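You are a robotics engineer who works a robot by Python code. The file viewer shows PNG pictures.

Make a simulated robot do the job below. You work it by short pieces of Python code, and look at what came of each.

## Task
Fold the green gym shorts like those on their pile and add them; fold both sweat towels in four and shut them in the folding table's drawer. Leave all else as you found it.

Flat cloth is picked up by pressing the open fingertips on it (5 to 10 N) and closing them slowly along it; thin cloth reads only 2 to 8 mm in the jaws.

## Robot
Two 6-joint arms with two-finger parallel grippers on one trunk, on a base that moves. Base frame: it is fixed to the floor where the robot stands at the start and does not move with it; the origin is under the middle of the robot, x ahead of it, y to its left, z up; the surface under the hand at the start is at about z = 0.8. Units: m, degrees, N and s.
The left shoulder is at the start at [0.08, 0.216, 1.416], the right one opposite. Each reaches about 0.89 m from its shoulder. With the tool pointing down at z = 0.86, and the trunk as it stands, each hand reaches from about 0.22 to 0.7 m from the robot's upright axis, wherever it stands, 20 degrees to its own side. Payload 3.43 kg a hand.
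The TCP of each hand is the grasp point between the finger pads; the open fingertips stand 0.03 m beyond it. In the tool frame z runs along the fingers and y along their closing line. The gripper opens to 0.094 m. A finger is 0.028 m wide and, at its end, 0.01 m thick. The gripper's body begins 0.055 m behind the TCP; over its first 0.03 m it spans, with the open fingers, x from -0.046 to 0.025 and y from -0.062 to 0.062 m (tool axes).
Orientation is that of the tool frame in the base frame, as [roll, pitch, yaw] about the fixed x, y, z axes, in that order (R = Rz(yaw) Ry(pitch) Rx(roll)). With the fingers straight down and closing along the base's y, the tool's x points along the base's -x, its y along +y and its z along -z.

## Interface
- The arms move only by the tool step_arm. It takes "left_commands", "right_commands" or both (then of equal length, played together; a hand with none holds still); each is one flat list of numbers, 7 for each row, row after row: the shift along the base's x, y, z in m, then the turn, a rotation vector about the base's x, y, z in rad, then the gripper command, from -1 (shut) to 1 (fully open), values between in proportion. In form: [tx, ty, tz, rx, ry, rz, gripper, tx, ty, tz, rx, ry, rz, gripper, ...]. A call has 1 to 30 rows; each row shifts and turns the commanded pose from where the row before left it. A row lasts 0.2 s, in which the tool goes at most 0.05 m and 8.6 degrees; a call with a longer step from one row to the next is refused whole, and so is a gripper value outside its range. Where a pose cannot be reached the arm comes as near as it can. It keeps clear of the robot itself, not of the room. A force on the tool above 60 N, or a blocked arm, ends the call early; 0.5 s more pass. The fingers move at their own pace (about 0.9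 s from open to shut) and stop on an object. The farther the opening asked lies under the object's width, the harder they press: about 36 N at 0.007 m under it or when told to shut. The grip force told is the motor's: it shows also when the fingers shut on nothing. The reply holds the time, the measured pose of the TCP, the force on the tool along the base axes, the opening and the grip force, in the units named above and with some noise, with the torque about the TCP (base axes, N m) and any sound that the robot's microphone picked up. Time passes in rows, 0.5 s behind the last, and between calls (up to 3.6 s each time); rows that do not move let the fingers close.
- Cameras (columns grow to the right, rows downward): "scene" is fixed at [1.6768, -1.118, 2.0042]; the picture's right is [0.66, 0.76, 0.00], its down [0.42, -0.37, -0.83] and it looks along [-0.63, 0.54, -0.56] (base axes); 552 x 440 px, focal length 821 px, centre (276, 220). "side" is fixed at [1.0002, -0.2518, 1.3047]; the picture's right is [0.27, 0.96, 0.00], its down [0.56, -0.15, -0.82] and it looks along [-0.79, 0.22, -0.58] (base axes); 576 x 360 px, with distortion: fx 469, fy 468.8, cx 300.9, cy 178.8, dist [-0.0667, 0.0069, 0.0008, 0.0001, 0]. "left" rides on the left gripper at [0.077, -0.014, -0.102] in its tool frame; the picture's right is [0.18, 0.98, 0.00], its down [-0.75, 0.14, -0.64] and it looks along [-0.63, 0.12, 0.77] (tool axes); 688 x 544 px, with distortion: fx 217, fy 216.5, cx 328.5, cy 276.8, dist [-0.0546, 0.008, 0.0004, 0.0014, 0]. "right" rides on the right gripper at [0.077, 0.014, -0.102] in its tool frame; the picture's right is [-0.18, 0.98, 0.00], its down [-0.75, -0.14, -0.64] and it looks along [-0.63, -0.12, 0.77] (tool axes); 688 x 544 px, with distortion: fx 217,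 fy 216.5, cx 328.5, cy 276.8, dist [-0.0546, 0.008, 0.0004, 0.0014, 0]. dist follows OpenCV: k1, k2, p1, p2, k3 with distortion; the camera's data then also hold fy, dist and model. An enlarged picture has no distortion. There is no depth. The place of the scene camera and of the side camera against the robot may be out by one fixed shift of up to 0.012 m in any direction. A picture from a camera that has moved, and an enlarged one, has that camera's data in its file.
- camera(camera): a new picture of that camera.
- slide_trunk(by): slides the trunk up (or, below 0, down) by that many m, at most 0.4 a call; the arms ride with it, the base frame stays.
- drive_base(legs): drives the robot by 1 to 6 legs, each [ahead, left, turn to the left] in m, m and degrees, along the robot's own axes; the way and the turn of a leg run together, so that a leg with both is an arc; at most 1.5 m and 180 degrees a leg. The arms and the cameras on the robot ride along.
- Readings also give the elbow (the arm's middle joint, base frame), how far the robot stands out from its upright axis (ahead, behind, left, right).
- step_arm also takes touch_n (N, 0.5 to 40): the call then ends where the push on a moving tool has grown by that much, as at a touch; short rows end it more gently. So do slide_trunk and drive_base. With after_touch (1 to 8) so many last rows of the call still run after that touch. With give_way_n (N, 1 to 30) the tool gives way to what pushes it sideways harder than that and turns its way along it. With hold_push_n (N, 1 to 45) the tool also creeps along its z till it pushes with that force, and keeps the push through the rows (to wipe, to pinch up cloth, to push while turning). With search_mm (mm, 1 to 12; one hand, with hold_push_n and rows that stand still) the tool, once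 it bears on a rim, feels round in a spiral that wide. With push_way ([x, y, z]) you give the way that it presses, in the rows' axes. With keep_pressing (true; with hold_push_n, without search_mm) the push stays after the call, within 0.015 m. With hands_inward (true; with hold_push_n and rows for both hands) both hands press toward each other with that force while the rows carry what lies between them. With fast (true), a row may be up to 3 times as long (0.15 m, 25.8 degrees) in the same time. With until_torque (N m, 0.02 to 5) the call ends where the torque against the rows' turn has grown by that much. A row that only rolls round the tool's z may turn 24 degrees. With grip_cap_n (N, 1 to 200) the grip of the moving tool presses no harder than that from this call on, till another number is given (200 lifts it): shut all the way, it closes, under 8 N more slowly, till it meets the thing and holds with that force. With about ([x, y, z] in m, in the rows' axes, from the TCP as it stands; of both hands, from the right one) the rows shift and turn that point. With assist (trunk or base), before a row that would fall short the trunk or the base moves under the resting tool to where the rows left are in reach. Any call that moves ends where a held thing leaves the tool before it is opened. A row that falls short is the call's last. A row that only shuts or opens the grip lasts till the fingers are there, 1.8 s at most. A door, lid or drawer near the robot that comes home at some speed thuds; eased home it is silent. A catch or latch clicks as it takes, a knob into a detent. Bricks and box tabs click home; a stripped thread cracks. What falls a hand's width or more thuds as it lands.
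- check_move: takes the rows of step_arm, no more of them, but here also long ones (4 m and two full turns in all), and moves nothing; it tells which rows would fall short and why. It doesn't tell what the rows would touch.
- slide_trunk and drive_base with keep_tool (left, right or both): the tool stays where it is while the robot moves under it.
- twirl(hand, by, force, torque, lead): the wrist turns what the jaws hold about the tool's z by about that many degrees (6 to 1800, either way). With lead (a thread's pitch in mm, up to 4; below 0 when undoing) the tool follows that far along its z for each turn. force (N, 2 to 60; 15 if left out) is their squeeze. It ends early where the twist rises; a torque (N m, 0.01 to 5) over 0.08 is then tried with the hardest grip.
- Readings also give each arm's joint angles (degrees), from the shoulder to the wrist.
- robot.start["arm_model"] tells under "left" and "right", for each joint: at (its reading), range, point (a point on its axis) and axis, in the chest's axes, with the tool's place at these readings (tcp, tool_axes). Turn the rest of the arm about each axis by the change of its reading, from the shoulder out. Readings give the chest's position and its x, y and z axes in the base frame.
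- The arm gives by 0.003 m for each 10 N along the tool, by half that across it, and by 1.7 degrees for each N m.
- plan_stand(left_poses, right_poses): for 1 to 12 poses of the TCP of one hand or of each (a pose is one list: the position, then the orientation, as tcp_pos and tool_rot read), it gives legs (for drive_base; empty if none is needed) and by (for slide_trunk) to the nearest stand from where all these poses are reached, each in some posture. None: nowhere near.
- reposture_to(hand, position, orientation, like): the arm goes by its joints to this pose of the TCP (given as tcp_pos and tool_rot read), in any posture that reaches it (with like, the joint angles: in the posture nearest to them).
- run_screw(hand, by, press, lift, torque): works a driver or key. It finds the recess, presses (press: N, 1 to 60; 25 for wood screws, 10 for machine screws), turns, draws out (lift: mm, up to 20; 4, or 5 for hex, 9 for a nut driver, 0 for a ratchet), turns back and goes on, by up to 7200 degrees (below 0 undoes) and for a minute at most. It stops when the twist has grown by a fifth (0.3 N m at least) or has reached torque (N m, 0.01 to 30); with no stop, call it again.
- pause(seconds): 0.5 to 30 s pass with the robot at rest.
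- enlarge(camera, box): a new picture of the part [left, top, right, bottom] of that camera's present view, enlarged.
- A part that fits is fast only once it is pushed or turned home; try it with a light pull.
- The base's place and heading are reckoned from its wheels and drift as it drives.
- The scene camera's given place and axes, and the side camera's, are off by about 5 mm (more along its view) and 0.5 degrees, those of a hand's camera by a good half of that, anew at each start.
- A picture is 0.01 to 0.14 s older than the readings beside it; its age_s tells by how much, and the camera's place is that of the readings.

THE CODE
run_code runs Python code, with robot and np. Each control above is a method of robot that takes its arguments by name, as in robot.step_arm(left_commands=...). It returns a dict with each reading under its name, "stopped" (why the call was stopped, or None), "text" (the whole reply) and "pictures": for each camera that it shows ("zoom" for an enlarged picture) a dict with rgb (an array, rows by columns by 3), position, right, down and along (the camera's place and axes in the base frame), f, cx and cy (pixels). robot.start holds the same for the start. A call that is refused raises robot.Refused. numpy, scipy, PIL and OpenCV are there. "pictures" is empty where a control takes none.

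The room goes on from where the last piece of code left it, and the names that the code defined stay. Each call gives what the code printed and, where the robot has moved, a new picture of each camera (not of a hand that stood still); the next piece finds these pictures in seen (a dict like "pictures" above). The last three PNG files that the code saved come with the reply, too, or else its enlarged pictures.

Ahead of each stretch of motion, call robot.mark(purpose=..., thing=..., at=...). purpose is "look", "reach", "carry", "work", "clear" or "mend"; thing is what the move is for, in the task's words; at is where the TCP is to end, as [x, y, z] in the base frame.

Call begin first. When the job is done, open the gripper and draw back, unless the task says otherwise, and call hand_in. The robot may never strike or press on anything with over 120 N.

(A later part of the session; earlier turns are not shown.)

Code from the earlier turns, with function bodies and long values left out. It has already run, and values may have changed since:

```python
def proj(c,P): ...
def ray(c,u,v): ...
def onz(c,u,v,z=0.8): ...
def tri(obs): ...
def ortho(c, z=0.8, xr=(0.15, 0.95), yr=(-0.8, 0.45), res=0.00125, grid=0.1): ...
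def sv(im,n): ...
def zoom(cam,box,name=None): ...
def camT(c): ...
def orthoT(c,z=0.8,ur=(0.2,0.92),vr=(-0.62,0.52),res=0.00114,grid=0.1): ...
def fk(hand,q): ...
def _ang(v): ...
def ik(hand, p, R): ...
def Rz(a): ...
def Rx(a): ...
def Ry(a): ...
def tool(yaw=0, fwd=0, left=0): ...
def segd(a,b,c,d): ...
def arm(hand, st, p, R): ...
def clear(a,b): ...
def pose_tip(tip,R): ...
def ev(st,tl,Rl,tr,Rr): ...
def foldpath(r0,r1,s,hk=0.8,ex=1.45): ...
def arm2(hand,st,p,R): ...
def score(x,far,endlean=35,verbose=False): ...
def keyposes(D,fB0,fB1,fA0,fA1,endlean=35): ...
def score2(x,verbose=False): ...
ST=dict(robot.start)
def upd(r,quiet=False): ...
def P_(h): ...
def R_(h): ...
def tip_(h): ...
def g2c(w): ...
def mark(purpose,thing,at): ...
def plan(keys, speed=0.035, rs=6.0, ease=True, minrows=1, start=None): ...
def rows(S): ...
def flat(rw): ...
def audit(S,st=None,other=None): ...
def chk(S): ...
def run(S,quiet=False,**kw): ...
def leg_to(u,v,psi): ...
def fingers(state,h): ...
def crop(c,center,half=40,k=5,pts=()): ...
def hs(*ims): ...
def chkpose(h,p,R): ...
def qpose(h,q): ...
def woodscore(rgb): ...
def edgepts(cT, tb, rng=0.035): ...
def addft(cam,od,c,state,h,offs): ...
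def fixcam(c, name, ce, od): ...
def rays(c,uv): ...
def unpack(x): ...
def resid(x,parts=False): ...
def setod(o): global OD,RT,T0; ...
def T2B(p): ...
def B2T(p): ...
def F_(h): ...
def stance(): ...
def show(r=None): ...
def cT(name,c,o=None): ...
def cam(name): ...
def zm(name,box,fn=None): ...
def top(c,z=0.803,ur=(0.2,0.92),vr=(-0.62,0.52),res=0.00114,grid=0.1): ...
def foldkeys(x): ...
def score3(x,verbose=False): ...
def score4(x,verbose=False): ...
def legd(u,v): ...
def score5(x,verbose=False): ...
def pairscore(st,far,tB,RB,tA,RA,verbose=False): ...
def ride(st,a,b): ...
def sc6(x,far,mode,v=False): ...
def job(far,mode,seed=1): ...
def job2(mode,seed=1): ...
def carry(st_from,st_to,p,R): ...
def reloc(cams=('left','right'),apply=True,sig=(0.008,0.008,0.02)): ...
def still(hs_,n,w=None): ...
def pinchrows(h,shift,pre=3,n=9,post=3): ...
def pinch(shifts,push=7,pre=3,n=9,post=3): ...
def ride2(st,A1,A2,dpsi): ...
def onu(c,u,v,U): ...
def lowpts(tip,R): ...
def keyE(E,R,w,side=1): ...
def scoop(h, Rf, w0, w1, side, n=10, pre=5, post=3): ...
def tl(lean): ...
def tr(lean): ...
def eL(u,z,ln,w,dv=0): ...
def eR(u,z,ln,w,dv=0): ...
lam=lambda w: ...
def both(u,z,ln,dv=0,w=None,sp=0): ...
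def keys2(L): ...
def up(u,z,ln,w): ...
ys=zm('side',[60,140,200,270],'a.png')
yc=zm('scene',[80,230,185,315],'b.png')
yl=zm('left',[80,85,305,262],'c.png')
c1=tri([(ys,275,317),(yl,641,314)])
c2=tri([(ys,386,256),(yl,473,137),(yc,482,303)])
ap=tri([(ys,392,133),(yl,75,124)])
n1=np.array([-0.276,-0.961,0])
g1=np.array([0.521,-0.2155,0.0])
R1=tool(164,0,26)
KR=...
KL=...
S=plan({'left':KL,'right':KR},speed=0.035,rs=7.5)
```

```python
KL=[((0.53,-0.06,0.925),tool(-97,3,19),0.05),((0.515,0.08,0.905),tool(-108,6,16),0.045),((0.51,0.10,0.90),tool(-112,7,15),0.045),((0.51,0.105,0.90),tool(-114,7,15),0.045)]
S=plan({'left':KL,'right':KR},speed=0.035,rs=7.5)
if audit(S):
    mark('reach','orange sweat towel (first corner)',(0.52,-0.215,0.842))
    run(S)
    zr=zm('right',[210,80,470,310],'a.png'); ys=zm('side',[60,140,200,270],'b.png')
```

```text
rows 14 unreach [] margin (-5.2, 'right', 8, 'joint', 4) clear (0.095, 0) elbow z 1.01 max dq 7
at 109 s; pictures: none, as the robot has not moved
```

```python
KR=[((0.535,-0.31,0.905),tool(125,0,-6),0.05),keyE(g1-0.022*n1+[0,0,0.853],tool(158,0,12),0.045,-1),keyE(g1-0.016*n1+[0,0,0.82],tool(164,0,24),0.045,-1),keyE(g1-0.008*n1+[0,0,0.8055],R1,0.045,-1)]
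S=plan({'left':KL,'right':KR},speed=0.035,rs=7.5)
print(np.array([p+0.03*R[:,2] for p,R,w in S['right']]).round(3))
if audit(S):
    mark('reach','orange sweat towel (first corner)',(0.52,-0.215,0.842))
    run(S)
    zr=zm('right',[210,80,470,310],'a.png'); ys=zm('side',[60,140,200,270],'b.png')
```

```text
[[ 0.544 -0.43   0.935]
 [ 0.544 -0.418  0.933]
 [ 0.542 -0.397  0.929]
 [ 0.541 -0.373  0.923]
 [ 0.539 -0.35   0.917]
 [ 0.537 -0.327  0.911]
 [ 0.535 -0.306  0.904]
 [ 0.531 -0.283  0.896]
 [ 0.527 -0.258  0.888]
 [ 0.523 -0.236  0.879]
 [ 0.52  -0.22   0.869]
 [ 0.519 -0.215  0.857]
 [ 0.519 -0.216  0.844]
 [ 0.52  -0.22   0.829]
 [ 0.518 -0.227  0.815]]
rows 14 unreach [] margin (1.4, 'right', 8, 'joint', 4) clear (0.095, 0) elbow z 1.01 max dq 8
left joints allow a turn about the tool's z of: [50.0, -290.0] | right joints allow a turn about the tool's z of: [310.0, -30.0]
  left tip [0.5109 0.105  0.9001] z [ 0.18 -0.21 -0.96] w 0.0445 gF 0.1 F [ 2.4 -0.8  0.1] q [  14.   10.    0.  108.   15. -110. -122.]
  right tip [ 0.518  -0.2269  0.8149] z [-0.12 -0.42 -0.9 ] w 0.0462 gF 0.0 F [2.4 0.7 0. ] q [ -28.   30.    0.   60.  -20. -108. -140.]
  stance [-0.002 -0.156 -0.555  1.36 ] t 113.0
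at 113 s; pictures: scene, right, left, side, a.png, b.png
```

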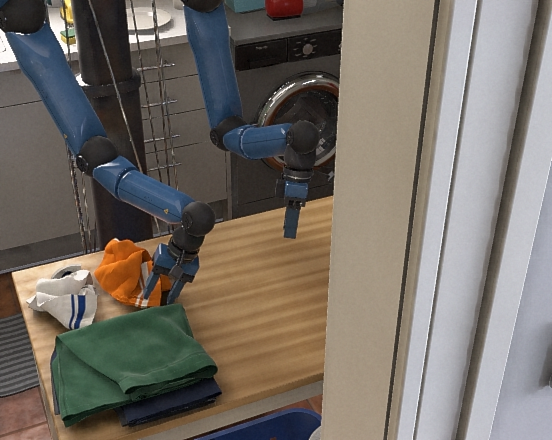

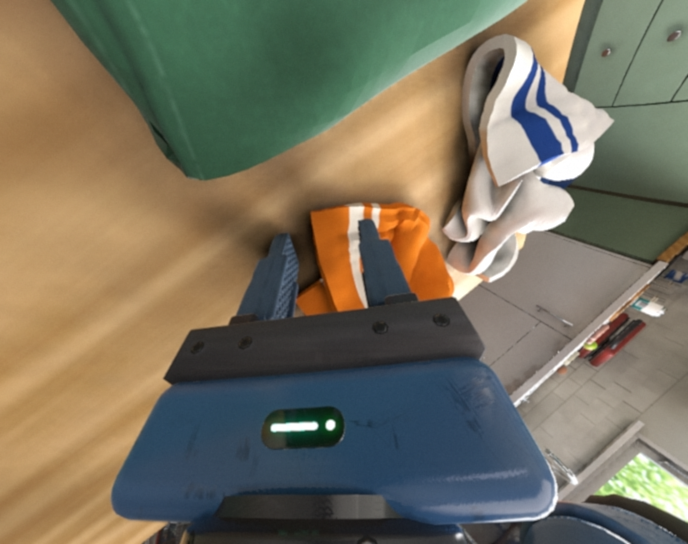

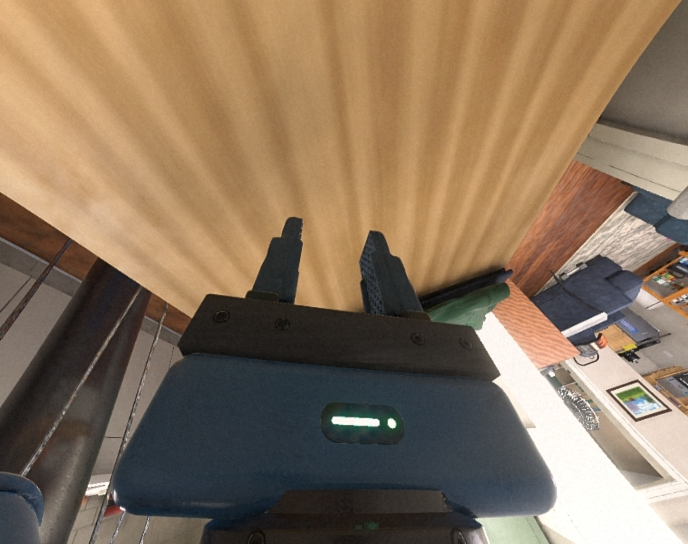

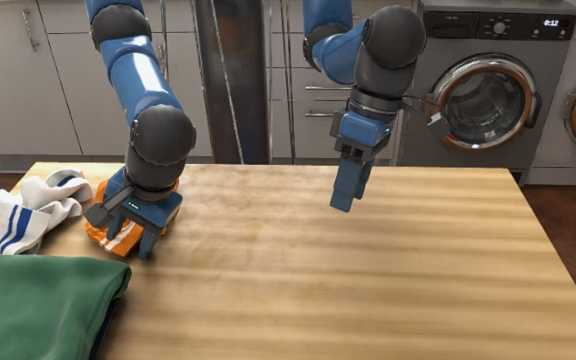

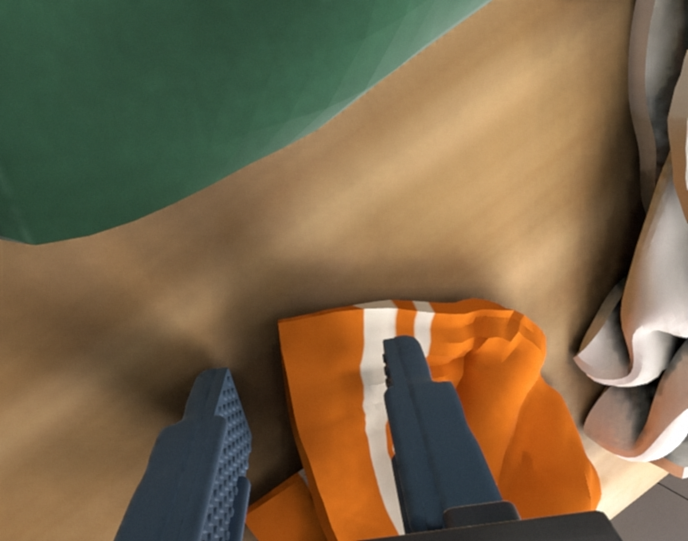

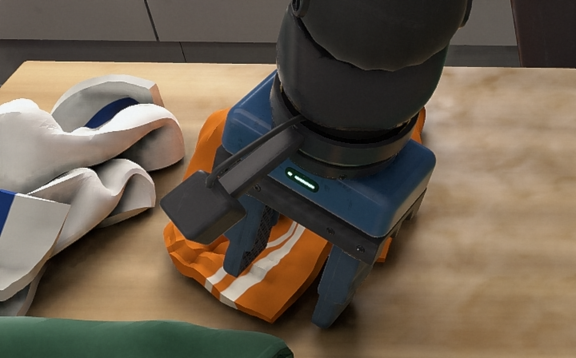

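```python
S=plan({'right':[keyE(g1+0.007*n1+[0,0,0.8055],R1,0.04,-1),(g1+0.027*n1+[0,0,0.812],R1,0.006),(None,None,0.0),(None,None,0.0)]},speed=0.003,ease=False)
if audit(S):
    mark('work','orange sweat towel (grip first corner)',(0.517,-0.23,0.84))
    run(S); upd(robot.step_arm(**still(('right',),2,0.0)))
    zr=zm('right',[240,150,420,310],'a.png')
```

```text
rows 7 unreach [] margin (7.0, 'right', 5, 'joint', 4) clear (0.154, 0) elbow z 1.06 max dq 1
right joints allow a turn about the tool's z of: [310.0, -30.0]
  left tip [0.5109 0.1051 0.9   ] z [ 0.18 -0.21 -0.96] w 0.0445 gF 0.0 F [ 2.4 -0.8  0.1] q [  14.   10.    0.  108.   15. -110. -122.]
  right tip [ 0.5139 -0.2408  0.8117] z [-0.12 -0.42 -0.9 ] w 0.0026 gF 36.0 F [1.3 0.6 1.6] q [ -27.   28.    0.   63.  -20. -108. -141.]
  stance [-0.002 -0.156 -0.555  1.36 ] t 114.7
right joints allow a turn about the tool's z of: [310.0, -30.0]
  left tip [0.5109 0.1051 0.9   ] z [ 0.18 -0.21 -0.96] w 0.0445 gF 0.0 F [ 2.5 -0.7  0.1] q [  14.   10.    0.  108.   15. -110. -122.]
  right tip [ 0.514  -0.2406  0.8118] z [-0.12 -0.42 -0.9 ] w 0.0026 gF 35.8 F [1.4 0.8 1.5] q [ -27.   28.    0.   63.  -20. -108. -141.]
  stance [-0.002 -0.156 -0.555  1.36 ] t 115.2
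at 115 s; pictures: scene, right, side, a.png
```

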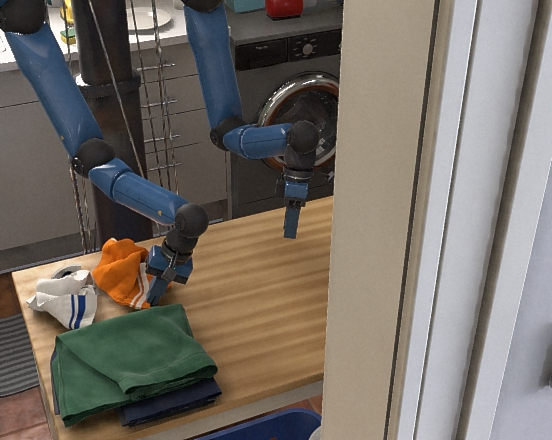

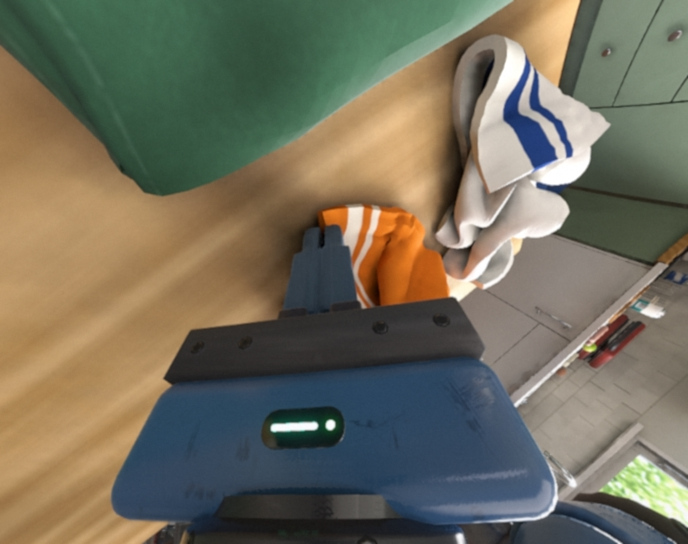

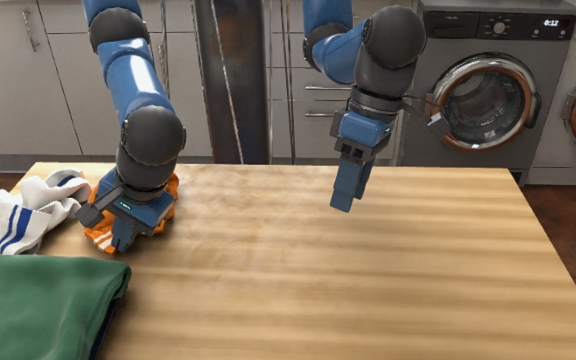

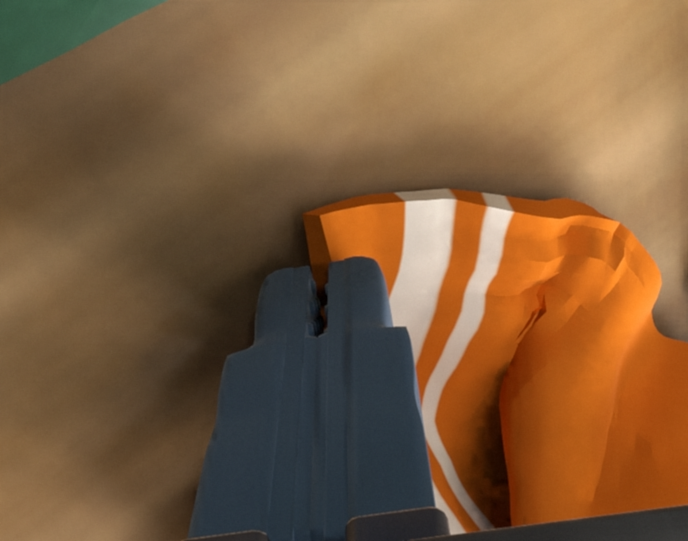

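```python
S=plan({'right':[((0.505,-0.245,0.85),tool(152,0,12)),((0.475,-0.285,0.905),tool(120,0,-8))]},speed=0.022)
if audit(S):
    mark('work','orange sweat towel (lift first corner)',(0.47,-0.285,0.935))
    run(S)
    zr=zm('right',[240,150,420,310],'a.png'); ys=zm('side',[40,120,220,270],'b.png'); yc=zm('scene',[80,220,200,320],'c.png')
```

```text
rows 11 unreach [] margin (-0.1, 'right', 7, 'joint', 4) clear (0.168, 0) elbow z 1.01 max dq 6
at 115 s; pictures: none, as the robot has not moved
```

```python
S=plan({'right':[((0.505,-0.245,0.848),tool(152,-5,8)),((0.475,-0.285,0.905),tool(120,-6,-14))]},speed=0.022)
if audit(S):
    mark('work','orange sweat towel (lift first corner)',(0.47,-0.285,0.935))
    run(S)
    zr=zm('right',[240,150,420,310],'a.png'); ys=zm('side',[40,120,220,270],'b.png'); yc=zm('scene',[80,220,200,320],'c.png')
```

```text
rows 12 unreach [] margin (5.6, 'right', 3, 'joint', 4) clear (0.168, 0) elbow z 1.0 max dq 7
right joints allow a turn about the tool's z of: [270.0, -60.0]
  left tip [0.5109 0.105  0.9   ] z [ 0.18 -0.21 -0.96] w 0.0445 gF 0.0 F [ 2.5 -0.8  0. ] q [  14.   10.    0.  108.   15. -110. -122.]
  right tip [ 0.4752 -0.2855  0.905 ] z [ 0.26  0.03 -0.97] w 0.0024 gF 36.4 F [ 1.1  1.3 -1.5] q [ -14.    3.    0.  118.   -2. -106. -106.]
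  stance [-0.002 -0.156 -0.555  1.36 ] t 118.0
at 118 s; pictures: scene, right, side, a.png, b.png, c.png
```

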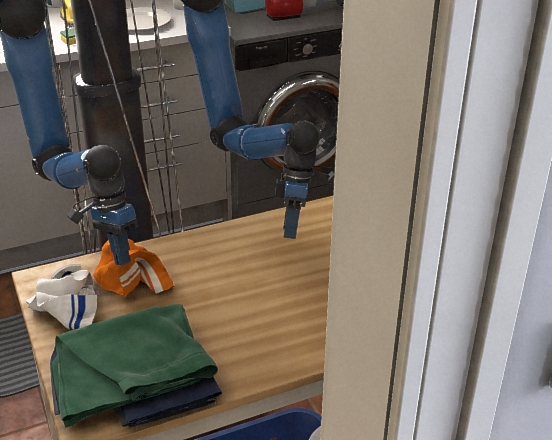

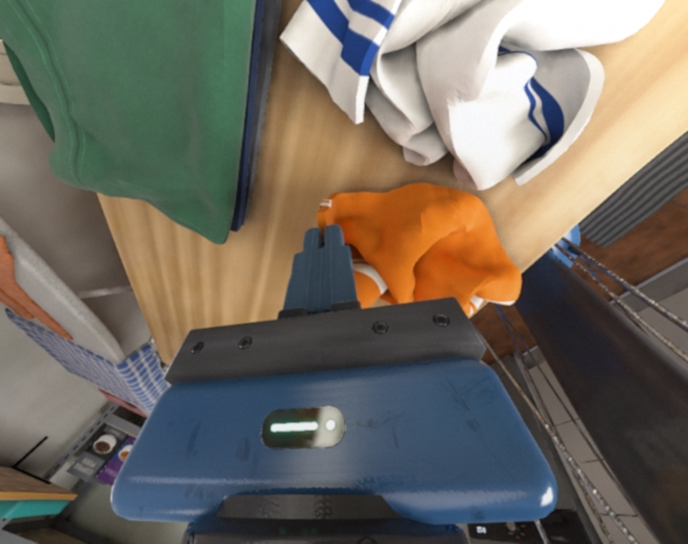

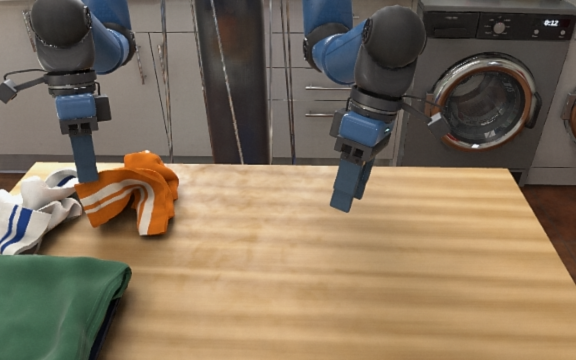

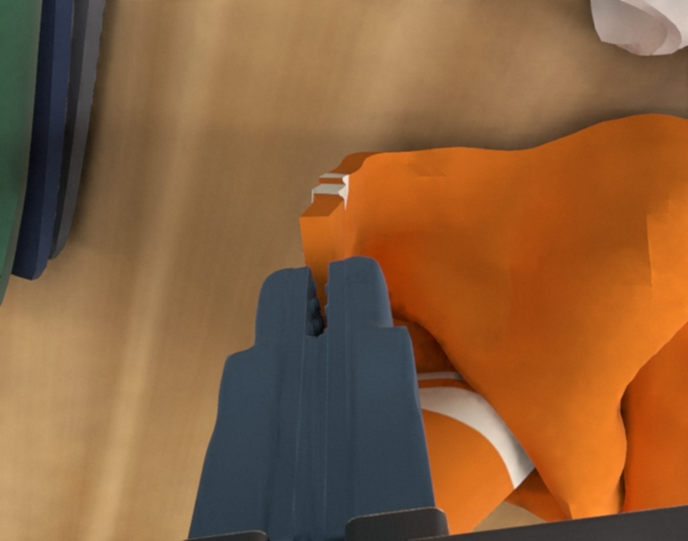

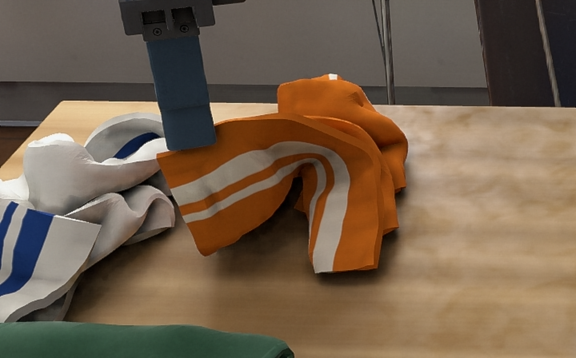

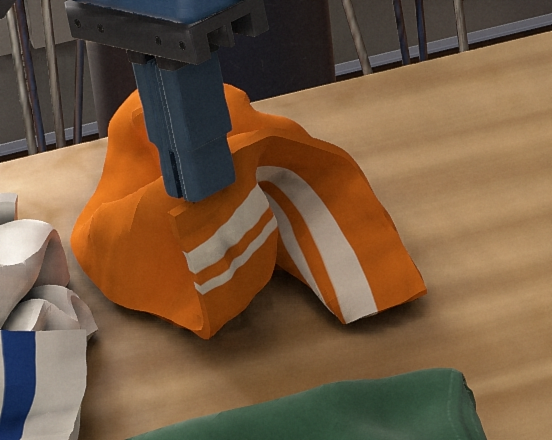

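```python
c2=tri([(ys,376,263),(yc,426,288)]); e2=tri([(ys,384,205),(yc,385,205)]); s2_=tri([(ys,333,268),(yc,377,312)]); s3=tri([(ys,314,268),(yc,344,320)])
print(c2,e2,s2_,s3,sep='\n')
for yw in(-170,-180,10,0):
    for ln in(35,45,55):
        R=tool(yw,0,ln if abs(yw)>90 else -ln); a=arm('left',stance(),pose_tip((0.467,-0.19,0.82),R),R); b=arm('right',stance(),P_('right'),R_('right'))
        print(yw,ln,a['q'].round(),round(clear(a,b),3))
```

```text
(array([ 0.48454105, -0.173509  ,  0.81816201]), [0.001142318603296625, 0.0011423186032967871])
(array([ 0.4357895 , -0.17792446,  0.83470533]), [0.0031891125880220425, 0.0031891125880217897])
(array([ 0.48866025, -0.20204094,  0.81548105]), [0.0020829797688378987, 0.002082979768838243])
(array([ 0.48213307, -0.21813477,  0.80989874]), [0.001609564693259662, 0.001609564693259829])
-170 35 [ -17.    4.    0.   95.   31.  -82. -152.] 0.071
-170 45 [ -13.    2.    0.   93.   42.  -77. -160.] 0.082
-170 55 [  -9.    1.    0.   88.   54.  -73. -169.] 0.086
-180 35 [ -16.    8.    0.   90.   33.  -87. -162.] 0.072
-180 45 [ -12.    6.    0.   87.   44.  -84. -169.] 0.082
-180 55 [  -8.    6.    0.   82.   55.  -82. -177.] 0.086
10 35 [-17.   4.   0.  95.  31. -82.  28.] 0.071
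10 45 [-13.   2.   0.  93.  42. -77.  20.] 0.082
10 55 [ -9.   1.   0.  88.  54. -73.  11.] 0.086
0 35 [-16.   8.   0.  90.  33. -87.  18.] 0.072
0 45 [-12.   6.   0.  87.  44. -84.  11.] 0.082
0 55 [ -8.   6.   0.  82.  55. -82.   3.] 0.086
at 118 s; pictures: none, as the robot has not moved
```

```python
R2=tool(-173,0,50); n2=np.array([0.12,-0.993,0]); g2=np.array([0.4695,-0.175,0])
KL=[((0.475,-0.03,0.868),tool(-148,4,30),0.045),keyE(g2-0.04*n2+[0,0,0.818],tool(-170,0,47),0.045,-1),keyE(g2-0.015*n2+[0,0,0.8085],R2,0.045,-1),keyE(g2+0.016*n2+[0,0,0.8075],R2,0.045,-1)]
S=plan({'left':KL},speed=0.028,rs=7.5)
if audit(S):
    mark('reach','orange sweat towel (second corner)',(0.468,-0.182,0.843))
    run(S)
    zl=zm('left',[230,110,450,310],'a.png'); yc=zm('scene',[100,220,220,320],'c.png')
```

```text
rows 13 unreach [] margin (4.4, 'left', 11, 'joint', 5) clear (0.069, 13) elbow z 1.0 max dq 6
left joints allow a turn about the tool's z of: [0.0, -330.0]
  left tip [ 0.4724 -0.2047  0.8248] z [ 0.1  -0.76 -0.65] w 0.0445 gF 0.1 F [-0.3  1.8  4.7] q [ -13.    4.    0.   89.   48.  -76. -165.]
  right tip [ 0.4742 -0.2857  0.9054] z [ 0.26  0.02 -0.97] w 0.0024 gF 36.1 F [ 1.1  1.3 -0.3] q [ -14.    3.    0.  118.   -2. -106. -107.]
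  stance [-0.002 -0.156 -0.555  1.36 ] t 121.0
at 121 s; pictures: scene, left, side, a.png, c.png
```

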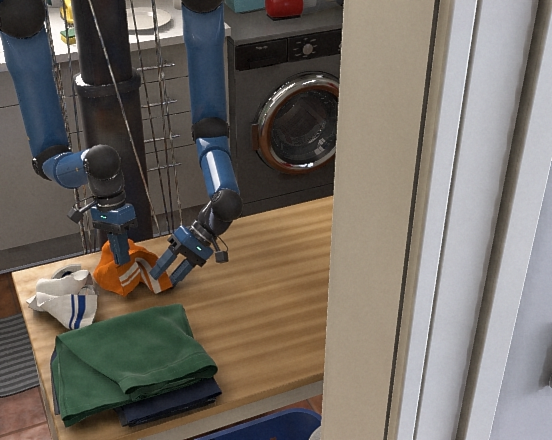

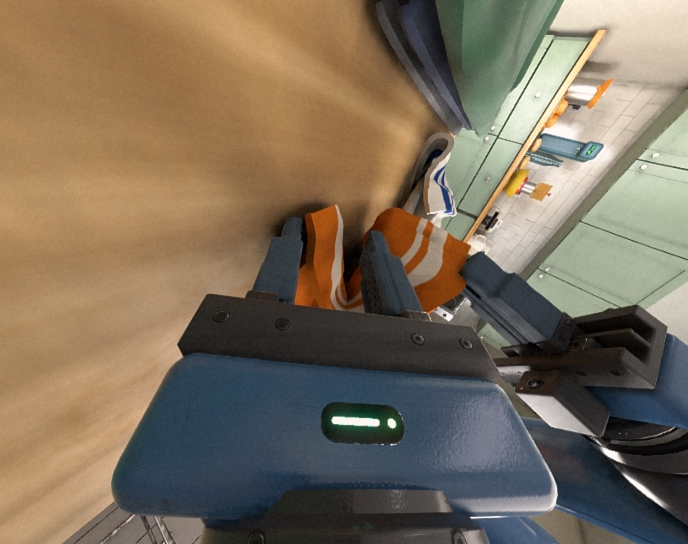

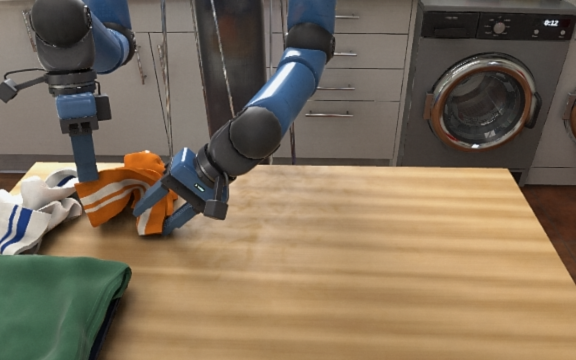

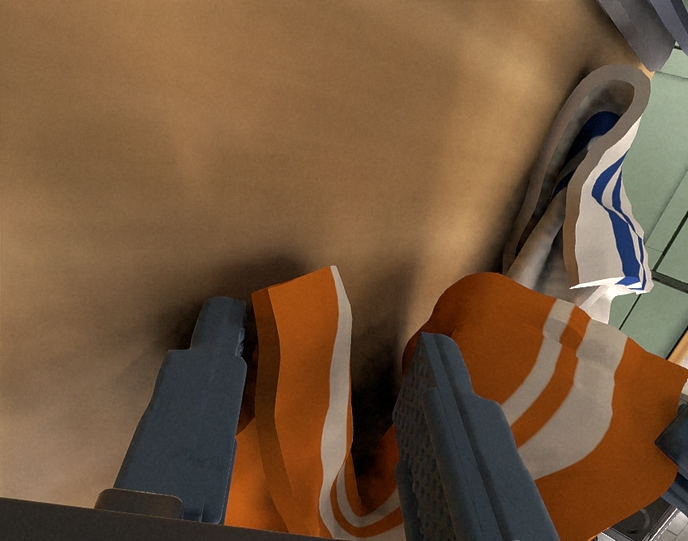

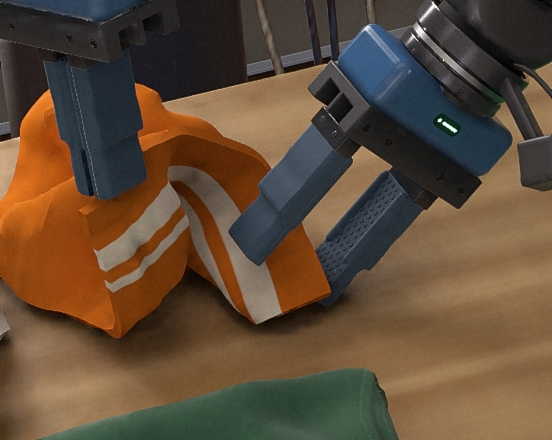

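```python
S={'left':scoop('left',lambda w:R2,0.045,0.003,-1,n=5,pre=0,post=3)}
S['left']=[(p+np.array([0,0,0.001*min(i,1)]),R,w) for i,(p,R,w) in enumerate(S['left'])]
if audit(S):
    mark('work','orange sweat towel (grip second corner)',(0.468,-0.168,0.83))
    run(S)
    zl=zm('left',[250,150,430,310],'a.png')
```

```text
rows 8 unreach [] margin (3.5, 'left', 8, 'joint', 5) clear (0.07, 0) elbow z 1.0 max dq 1
left joints allow a turn about the tool's z of: [0.0, -340.0]
  left tip [ 0.4714 -0.1913  0.8107] z [ 0.1  -0.76 -0.64] w 0.0037 gF 35.8 F [ 3.2 -0.7  9.2] q [ -10.    3.    0.   86.   49.  -76. -169.]
  right tip [ 0.4744 -0.2859  0.9053] z [ 0.26  0.02 -0.97] w 0.0024 gF 35.9 F [ 1.1  1.4 -0.4] q [ -14.    3.    0.  118.   -2. -106. -107.]
  stance [-0.002 -0.156 -0.555  1.36 ] t 123.2
at 123 s; pictures: scene, left, side, a.png
```

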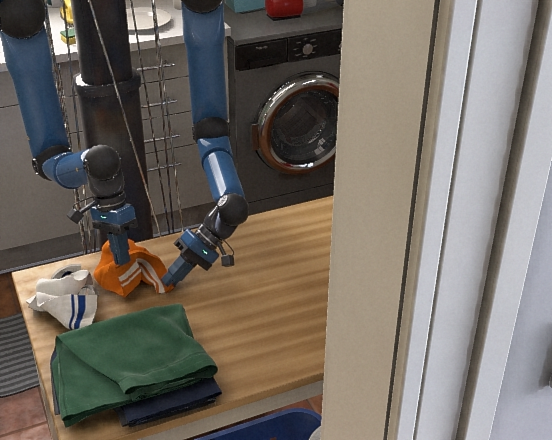

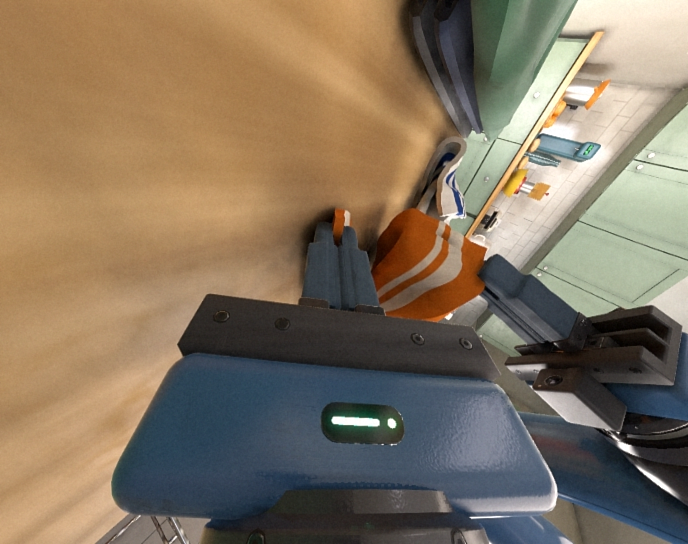

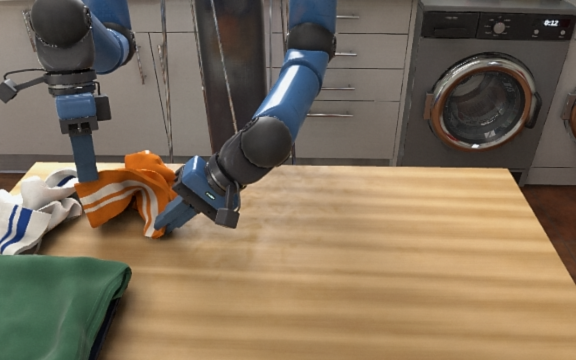

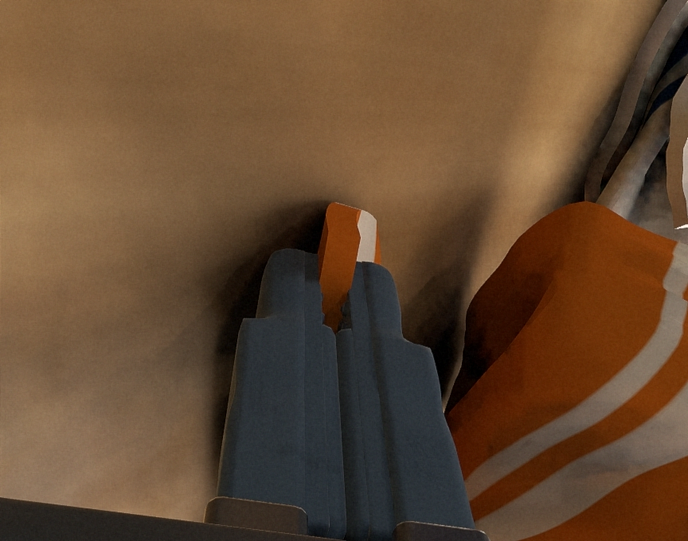

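```python
KL=[((0.475,-0.165,0.865),tool(-150,5,36)),((0.50,-0.085,0.96),tool(-108,2,30)),((0.55,0.0,1.08),tl(48)),((0.58,0.055,1.21),tl(62))]
KR=[((0.477,-0.28,0.92),tool(112,-5,-20)),((0.50,-0.245,0.975),tool(98,-2,-34)),((0.55,-0.18,1.08),tr(48)),((0.58,-0.135,1.21),tr(62))]
S=plan({'left':KL,'right':KR},speed=0.028,rs=6)
print(np.round([np.linalg.norm((a[0]+0.03*a[1][:,2])-(b[0]+0.03*b[1][:,2])) for a,b in zip(S['left'],S['right'])],3))
if audit(S):
    mark('work','orange sweat towel (spread it out)',(0.555,0.055,1.224))
    run(S)
```

```text
[0.134 0.132 0.129 0.127 0.127 0.128 0.131 0.134 0.139 0.144 0.149 0.155 0.16  0.165 0.17  0.173 0.176 0.179 0.182 0.184 0.186 0.188 0.189 0.19 ]
rows 23 unreach [] margin (3.1, 'left', 0, 'joint', 5) clear (0.078, 18) elbow z 1.0 max dq 9
left joints allow a turn about the tool's z of: [80.0, -260.0] | right joints allow a turn about the tool's z of: [240.0, -100.0]
  left tip [0.5802 0.0547 1.2092] z [ 0.88 -0.   -0.48] w 0.0036 gF 36.6 F [ 0.5  1.4 -4.5] q [  -0.   20.    0.  142.   -1. -100.  -90.]
  right tip [ 0.5807 -0.1344  1.2092] z [ 0.88  0.   -0.47] w 0.0024 gF 35.9 F [-0.2 -1.  -2.5] q [-39.  27.   0. 125. -34. -95. -73.]
  stance [-0.002 -0.156 -0.555  1.36 ] t 128.3
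at 128 s; pictures: scene, right, left, side
```

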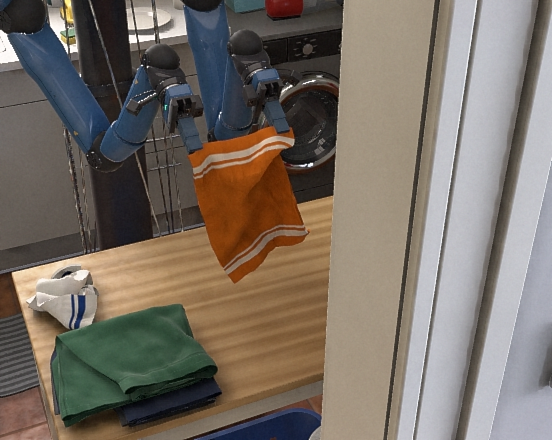

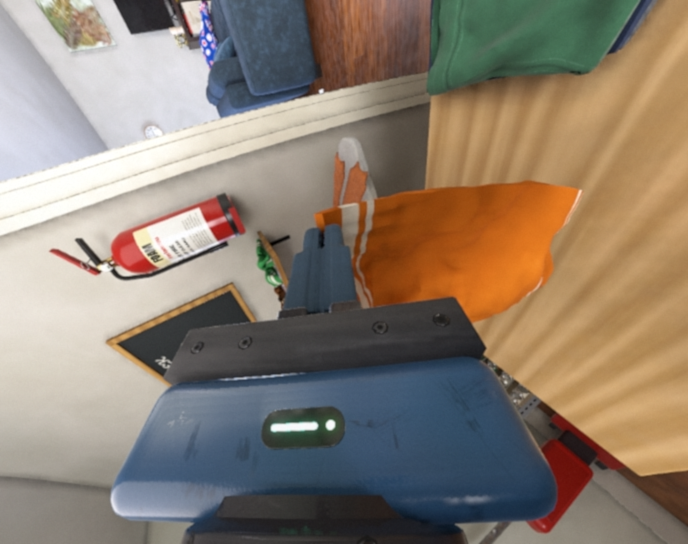

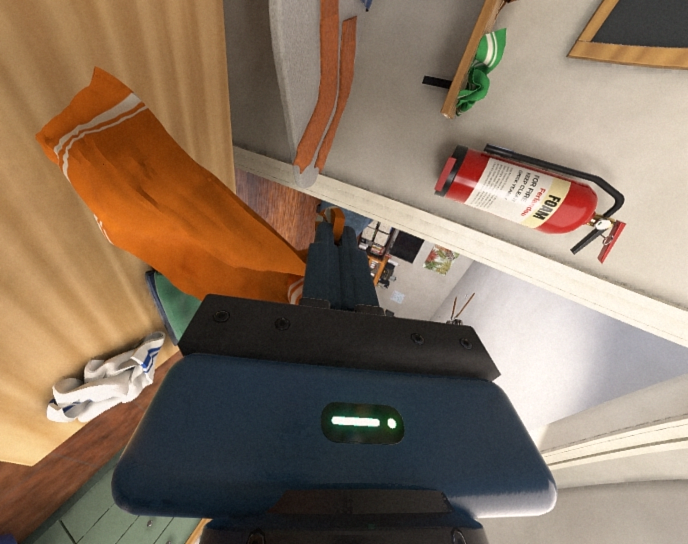

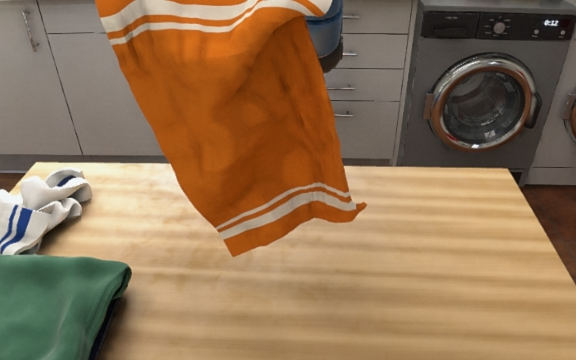

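```python
yc=zm('scene',[170,110,330,300],'a.png'); ys=zm('side',[80,0,400,280],'b.png'); yl=zm('left',[0,40,380,330],'c.png'); print(ST['time'])
```

```text
128.3
at 132 s; pictures: a.png, b.png, c.png
```

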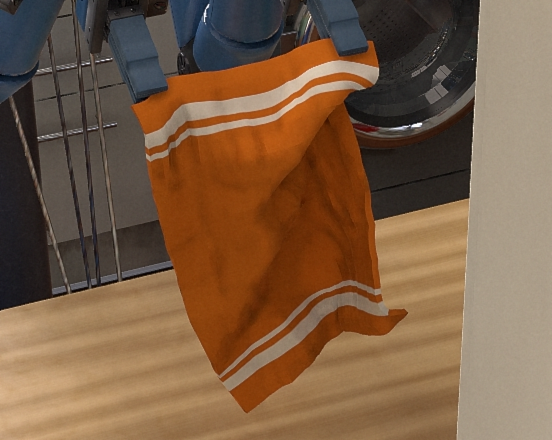

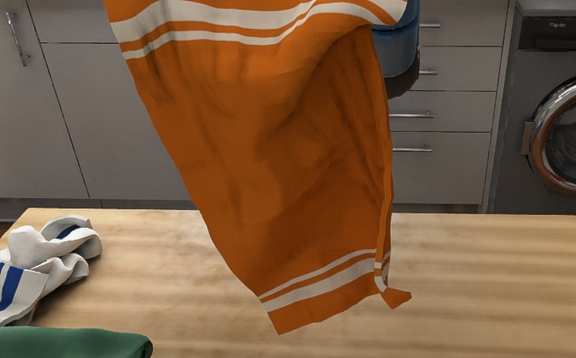

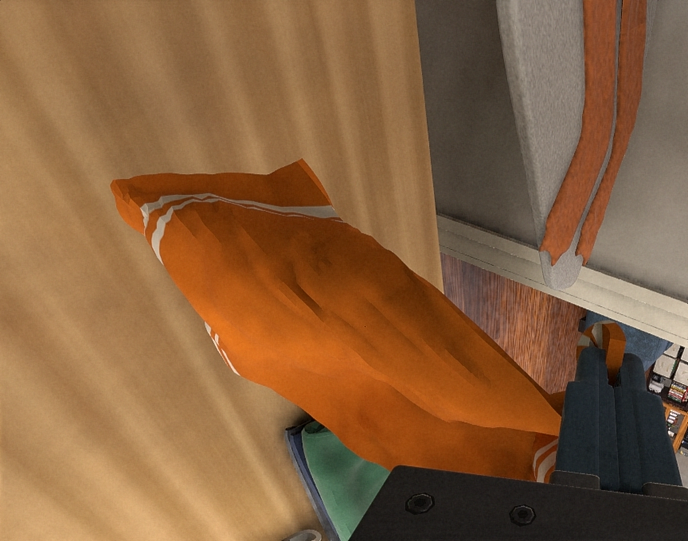

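```python
BR=tri([(yc,247,414),(ys,279,335)]); BL=tri([(yc,408,311),(ys,410,297),(yl,303,159)])
print('bottom R',BR,'\nbottom L',BL)
print('top R',onu(yc,133,104,0.575),'top L',onu(yc,372,41,0.565))
print('stripe R top',tri([(yc,145,135),(ys,112,24)]),'stripe L top',tri([(yc,379,68),(ys,405,5)]))
print('left lower stripe',tri([(yc,388,313),(ys,386,288),(yl,333,206)]))
```

```text
bottom R (array([ 0.57501557, -0.05331433,  0.83935539]), [0.003481427190658923, 0.0034814271906589483]) 
bottom L (array([0.62656273, 0.08947212, 0.95048914]), [0.004449186420832459, 0.004471867463961637, 0.0014678987110443753])
top R [ 0.575      -0.14837239  1.20355217] top L [0.565      0.07992703 1.21146439]
stripe R top (array([ 0.59571165, -0.14547538,  1.18560363]), [0.0017634511677252233, 0.0017634511677252515]) stripe L top (array([0.59765078, 0.07185675, 1.20243069]), [0.00018858096121424631, 0.0001885809612143193])
left lower stripe (array([0.63154082, 0.06585313, 0.96174869]), [0.004384561588114338, 0.0038006984785978522, 0.0012864792647704509])
at 132 s; pictures: none, as the robot has not moved
```

```python
yc=zm('scene',[245,105,305,175],'a.png'); ys=zm('side',[240,0,360,90],'b.png'); yl=zm('left',[255,190,375,310],'c.png')
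```

```text
at 135 s; pictures: a.png, b.png, c.png
```

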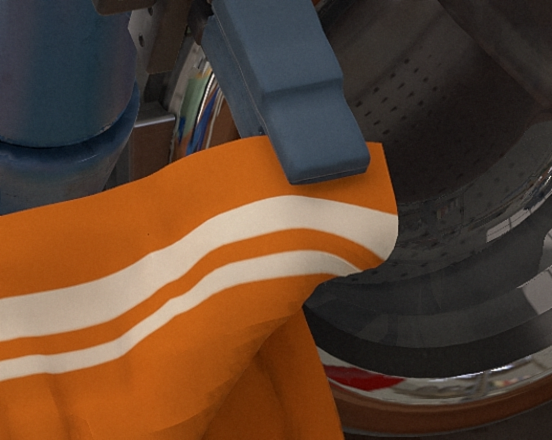

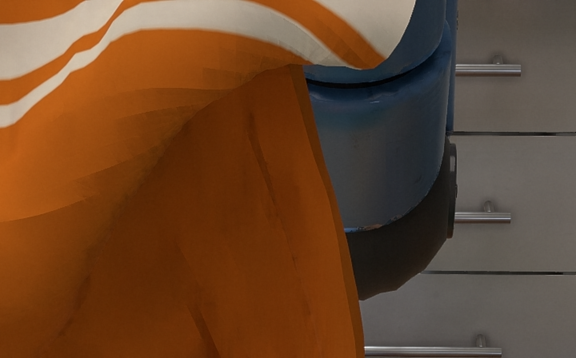

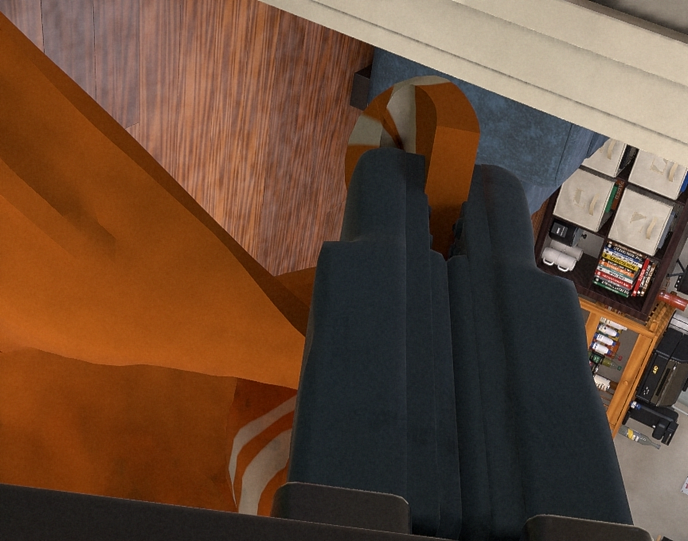

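```python
def two(u,z,ln,vl,vr,w=None): return ((u,vl,z),tl(ln),w),((u,vr,z),tr(ln),w)
def K2(L):
    K=[two(*l) for l in L]; return {'left':[k[0] for k in K],'right':[k[1] for k in K]}
S=plan(K2([(0.70,1.205,60,0.055,-0.137),(0.775,1.16,56,0.055,-0.139),(0.70,1.07,52,0.055,-0.14),(0.57,0.94,48,0.055,-0.14),(0.45,0.832,46,0.055,-0.14)]),speed=0.03)
if audit(S):
    mark('mend','orange sweat towel (lay it down to free the caught edge)',(0.43,0.055,0.853))
    run(S)
    yc=zm('scene',[140,220,320,380],'a.png'); ys=zm('side',[130,150,390,360],'b.png'); yl=zm('left',[235,150,435,310],'c.png')
```

```text
rows 24 unreach [] margin (5.4, 'left', 0, 'joint', 2) clear (0.086, 0) elbow z 1.0 max dq 8
left joints allow a turn about the tool's z of: [80.0, -260.0] | right joints allow a turn about the tool's z of: [200.0, -130.0]
  left tip [0.4491 0.0548 0.8312] z [ 0.72  0.   -0.69] w 0.0034 gF 36.4 F [ 3.4  0.  -1.4] q [ -1. -25.   0. 118.  -1. -46. -88.]
  right tip [ 0.4491 -0.1402  0.8323] z [ 0.72 -0.   -0.69] w 0.0024 gF 36.4 F [3.1 0.  0.1] q [-49.  -8.   0. 104. -36. -67. -36.]
  stance [-0.002 -0.156 -0.555  1.36 ] t 140.0
at 140 s; pictures: scene, right, left, side, a.png, b.png, c.png
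```

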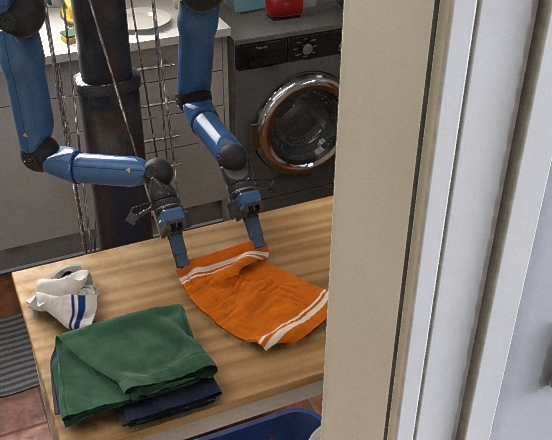

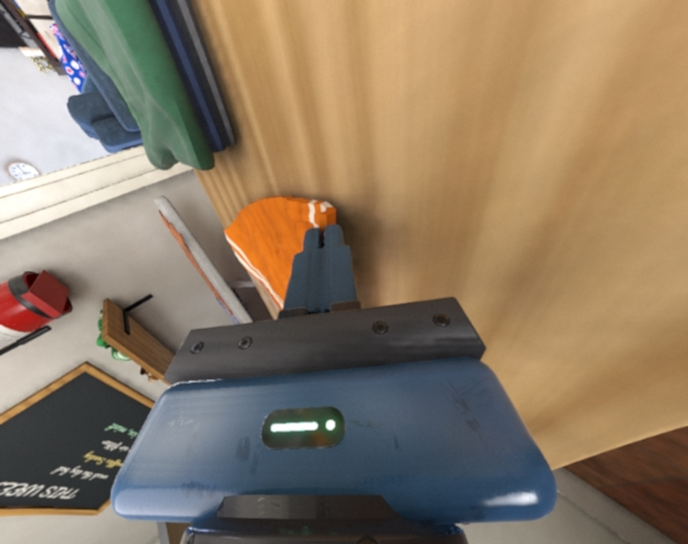

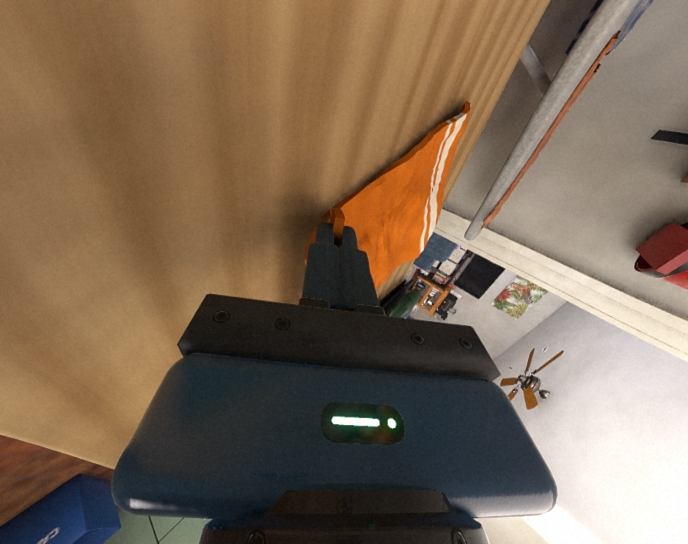

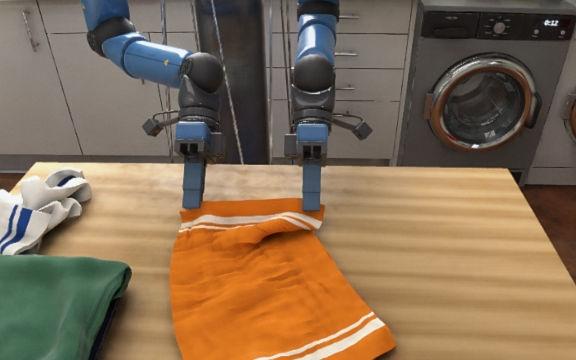

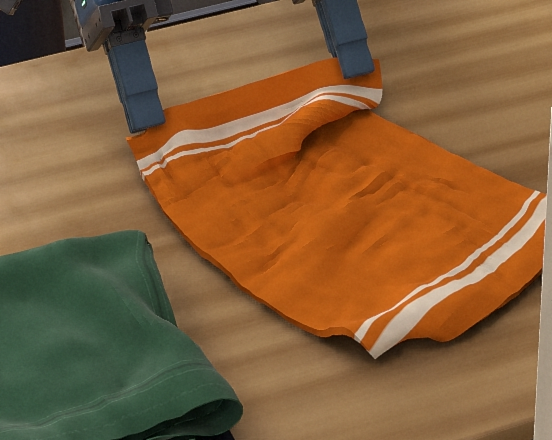

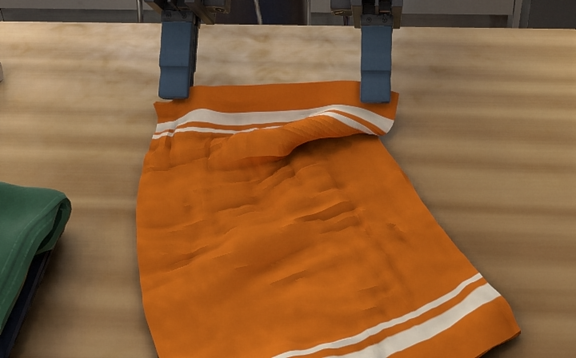

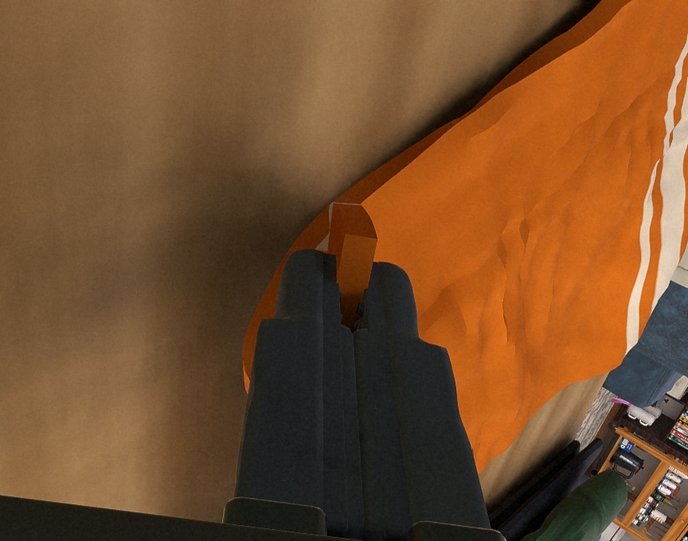

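```python
S=plan({'left':[keyE((0.449,0.055,0.822),tl(50),0.0,-1),keyE((0.449,0.055,0.82),tl(50),0.03,-1)]},speed=0.006)
if audit(S):
    mark('mend','orange sweat towel (free the caught edge)',(0.435,0.055,0.85))
    run(S)
    yc=zm('scene',[215,220,295,290],'a.png'); ys=zm('side',[250,180,360,260],'b.png'); yl=zm('left',[235,150,435,310],'c.png')
```

```text
rows 6 unreach [] margin (29.4, 'left', 0, 'joint', 2) clear (0.09, 0) elbow z 1.02 max dq 4
left joints allow a turn about the tool's z of: [80.0, -260.0]
  left tip [0.459  0.0552 0.8319] z [ 0.76 -0.   -0.64] w 0.0299 gF 0.1 F [ 1.3  0.9 -1.6] q [ -1. -25.   0. 116.  -1. -41. -88.]
  right tip [ 0.4498 -0.1401  0.8326] z [ 0.72 -0.   -0.7 ] w 0.0024 gF 36.4 F [ 2.8 -0.2  0.1] q [-49.  -7.   0. 104. -36. -67. -36.]
  stance [-0.002 -0.156 -0.555  1.36 ] t 141.6
at 142 s; pictures: scene, left, side, a.png, b.png, c.png
```

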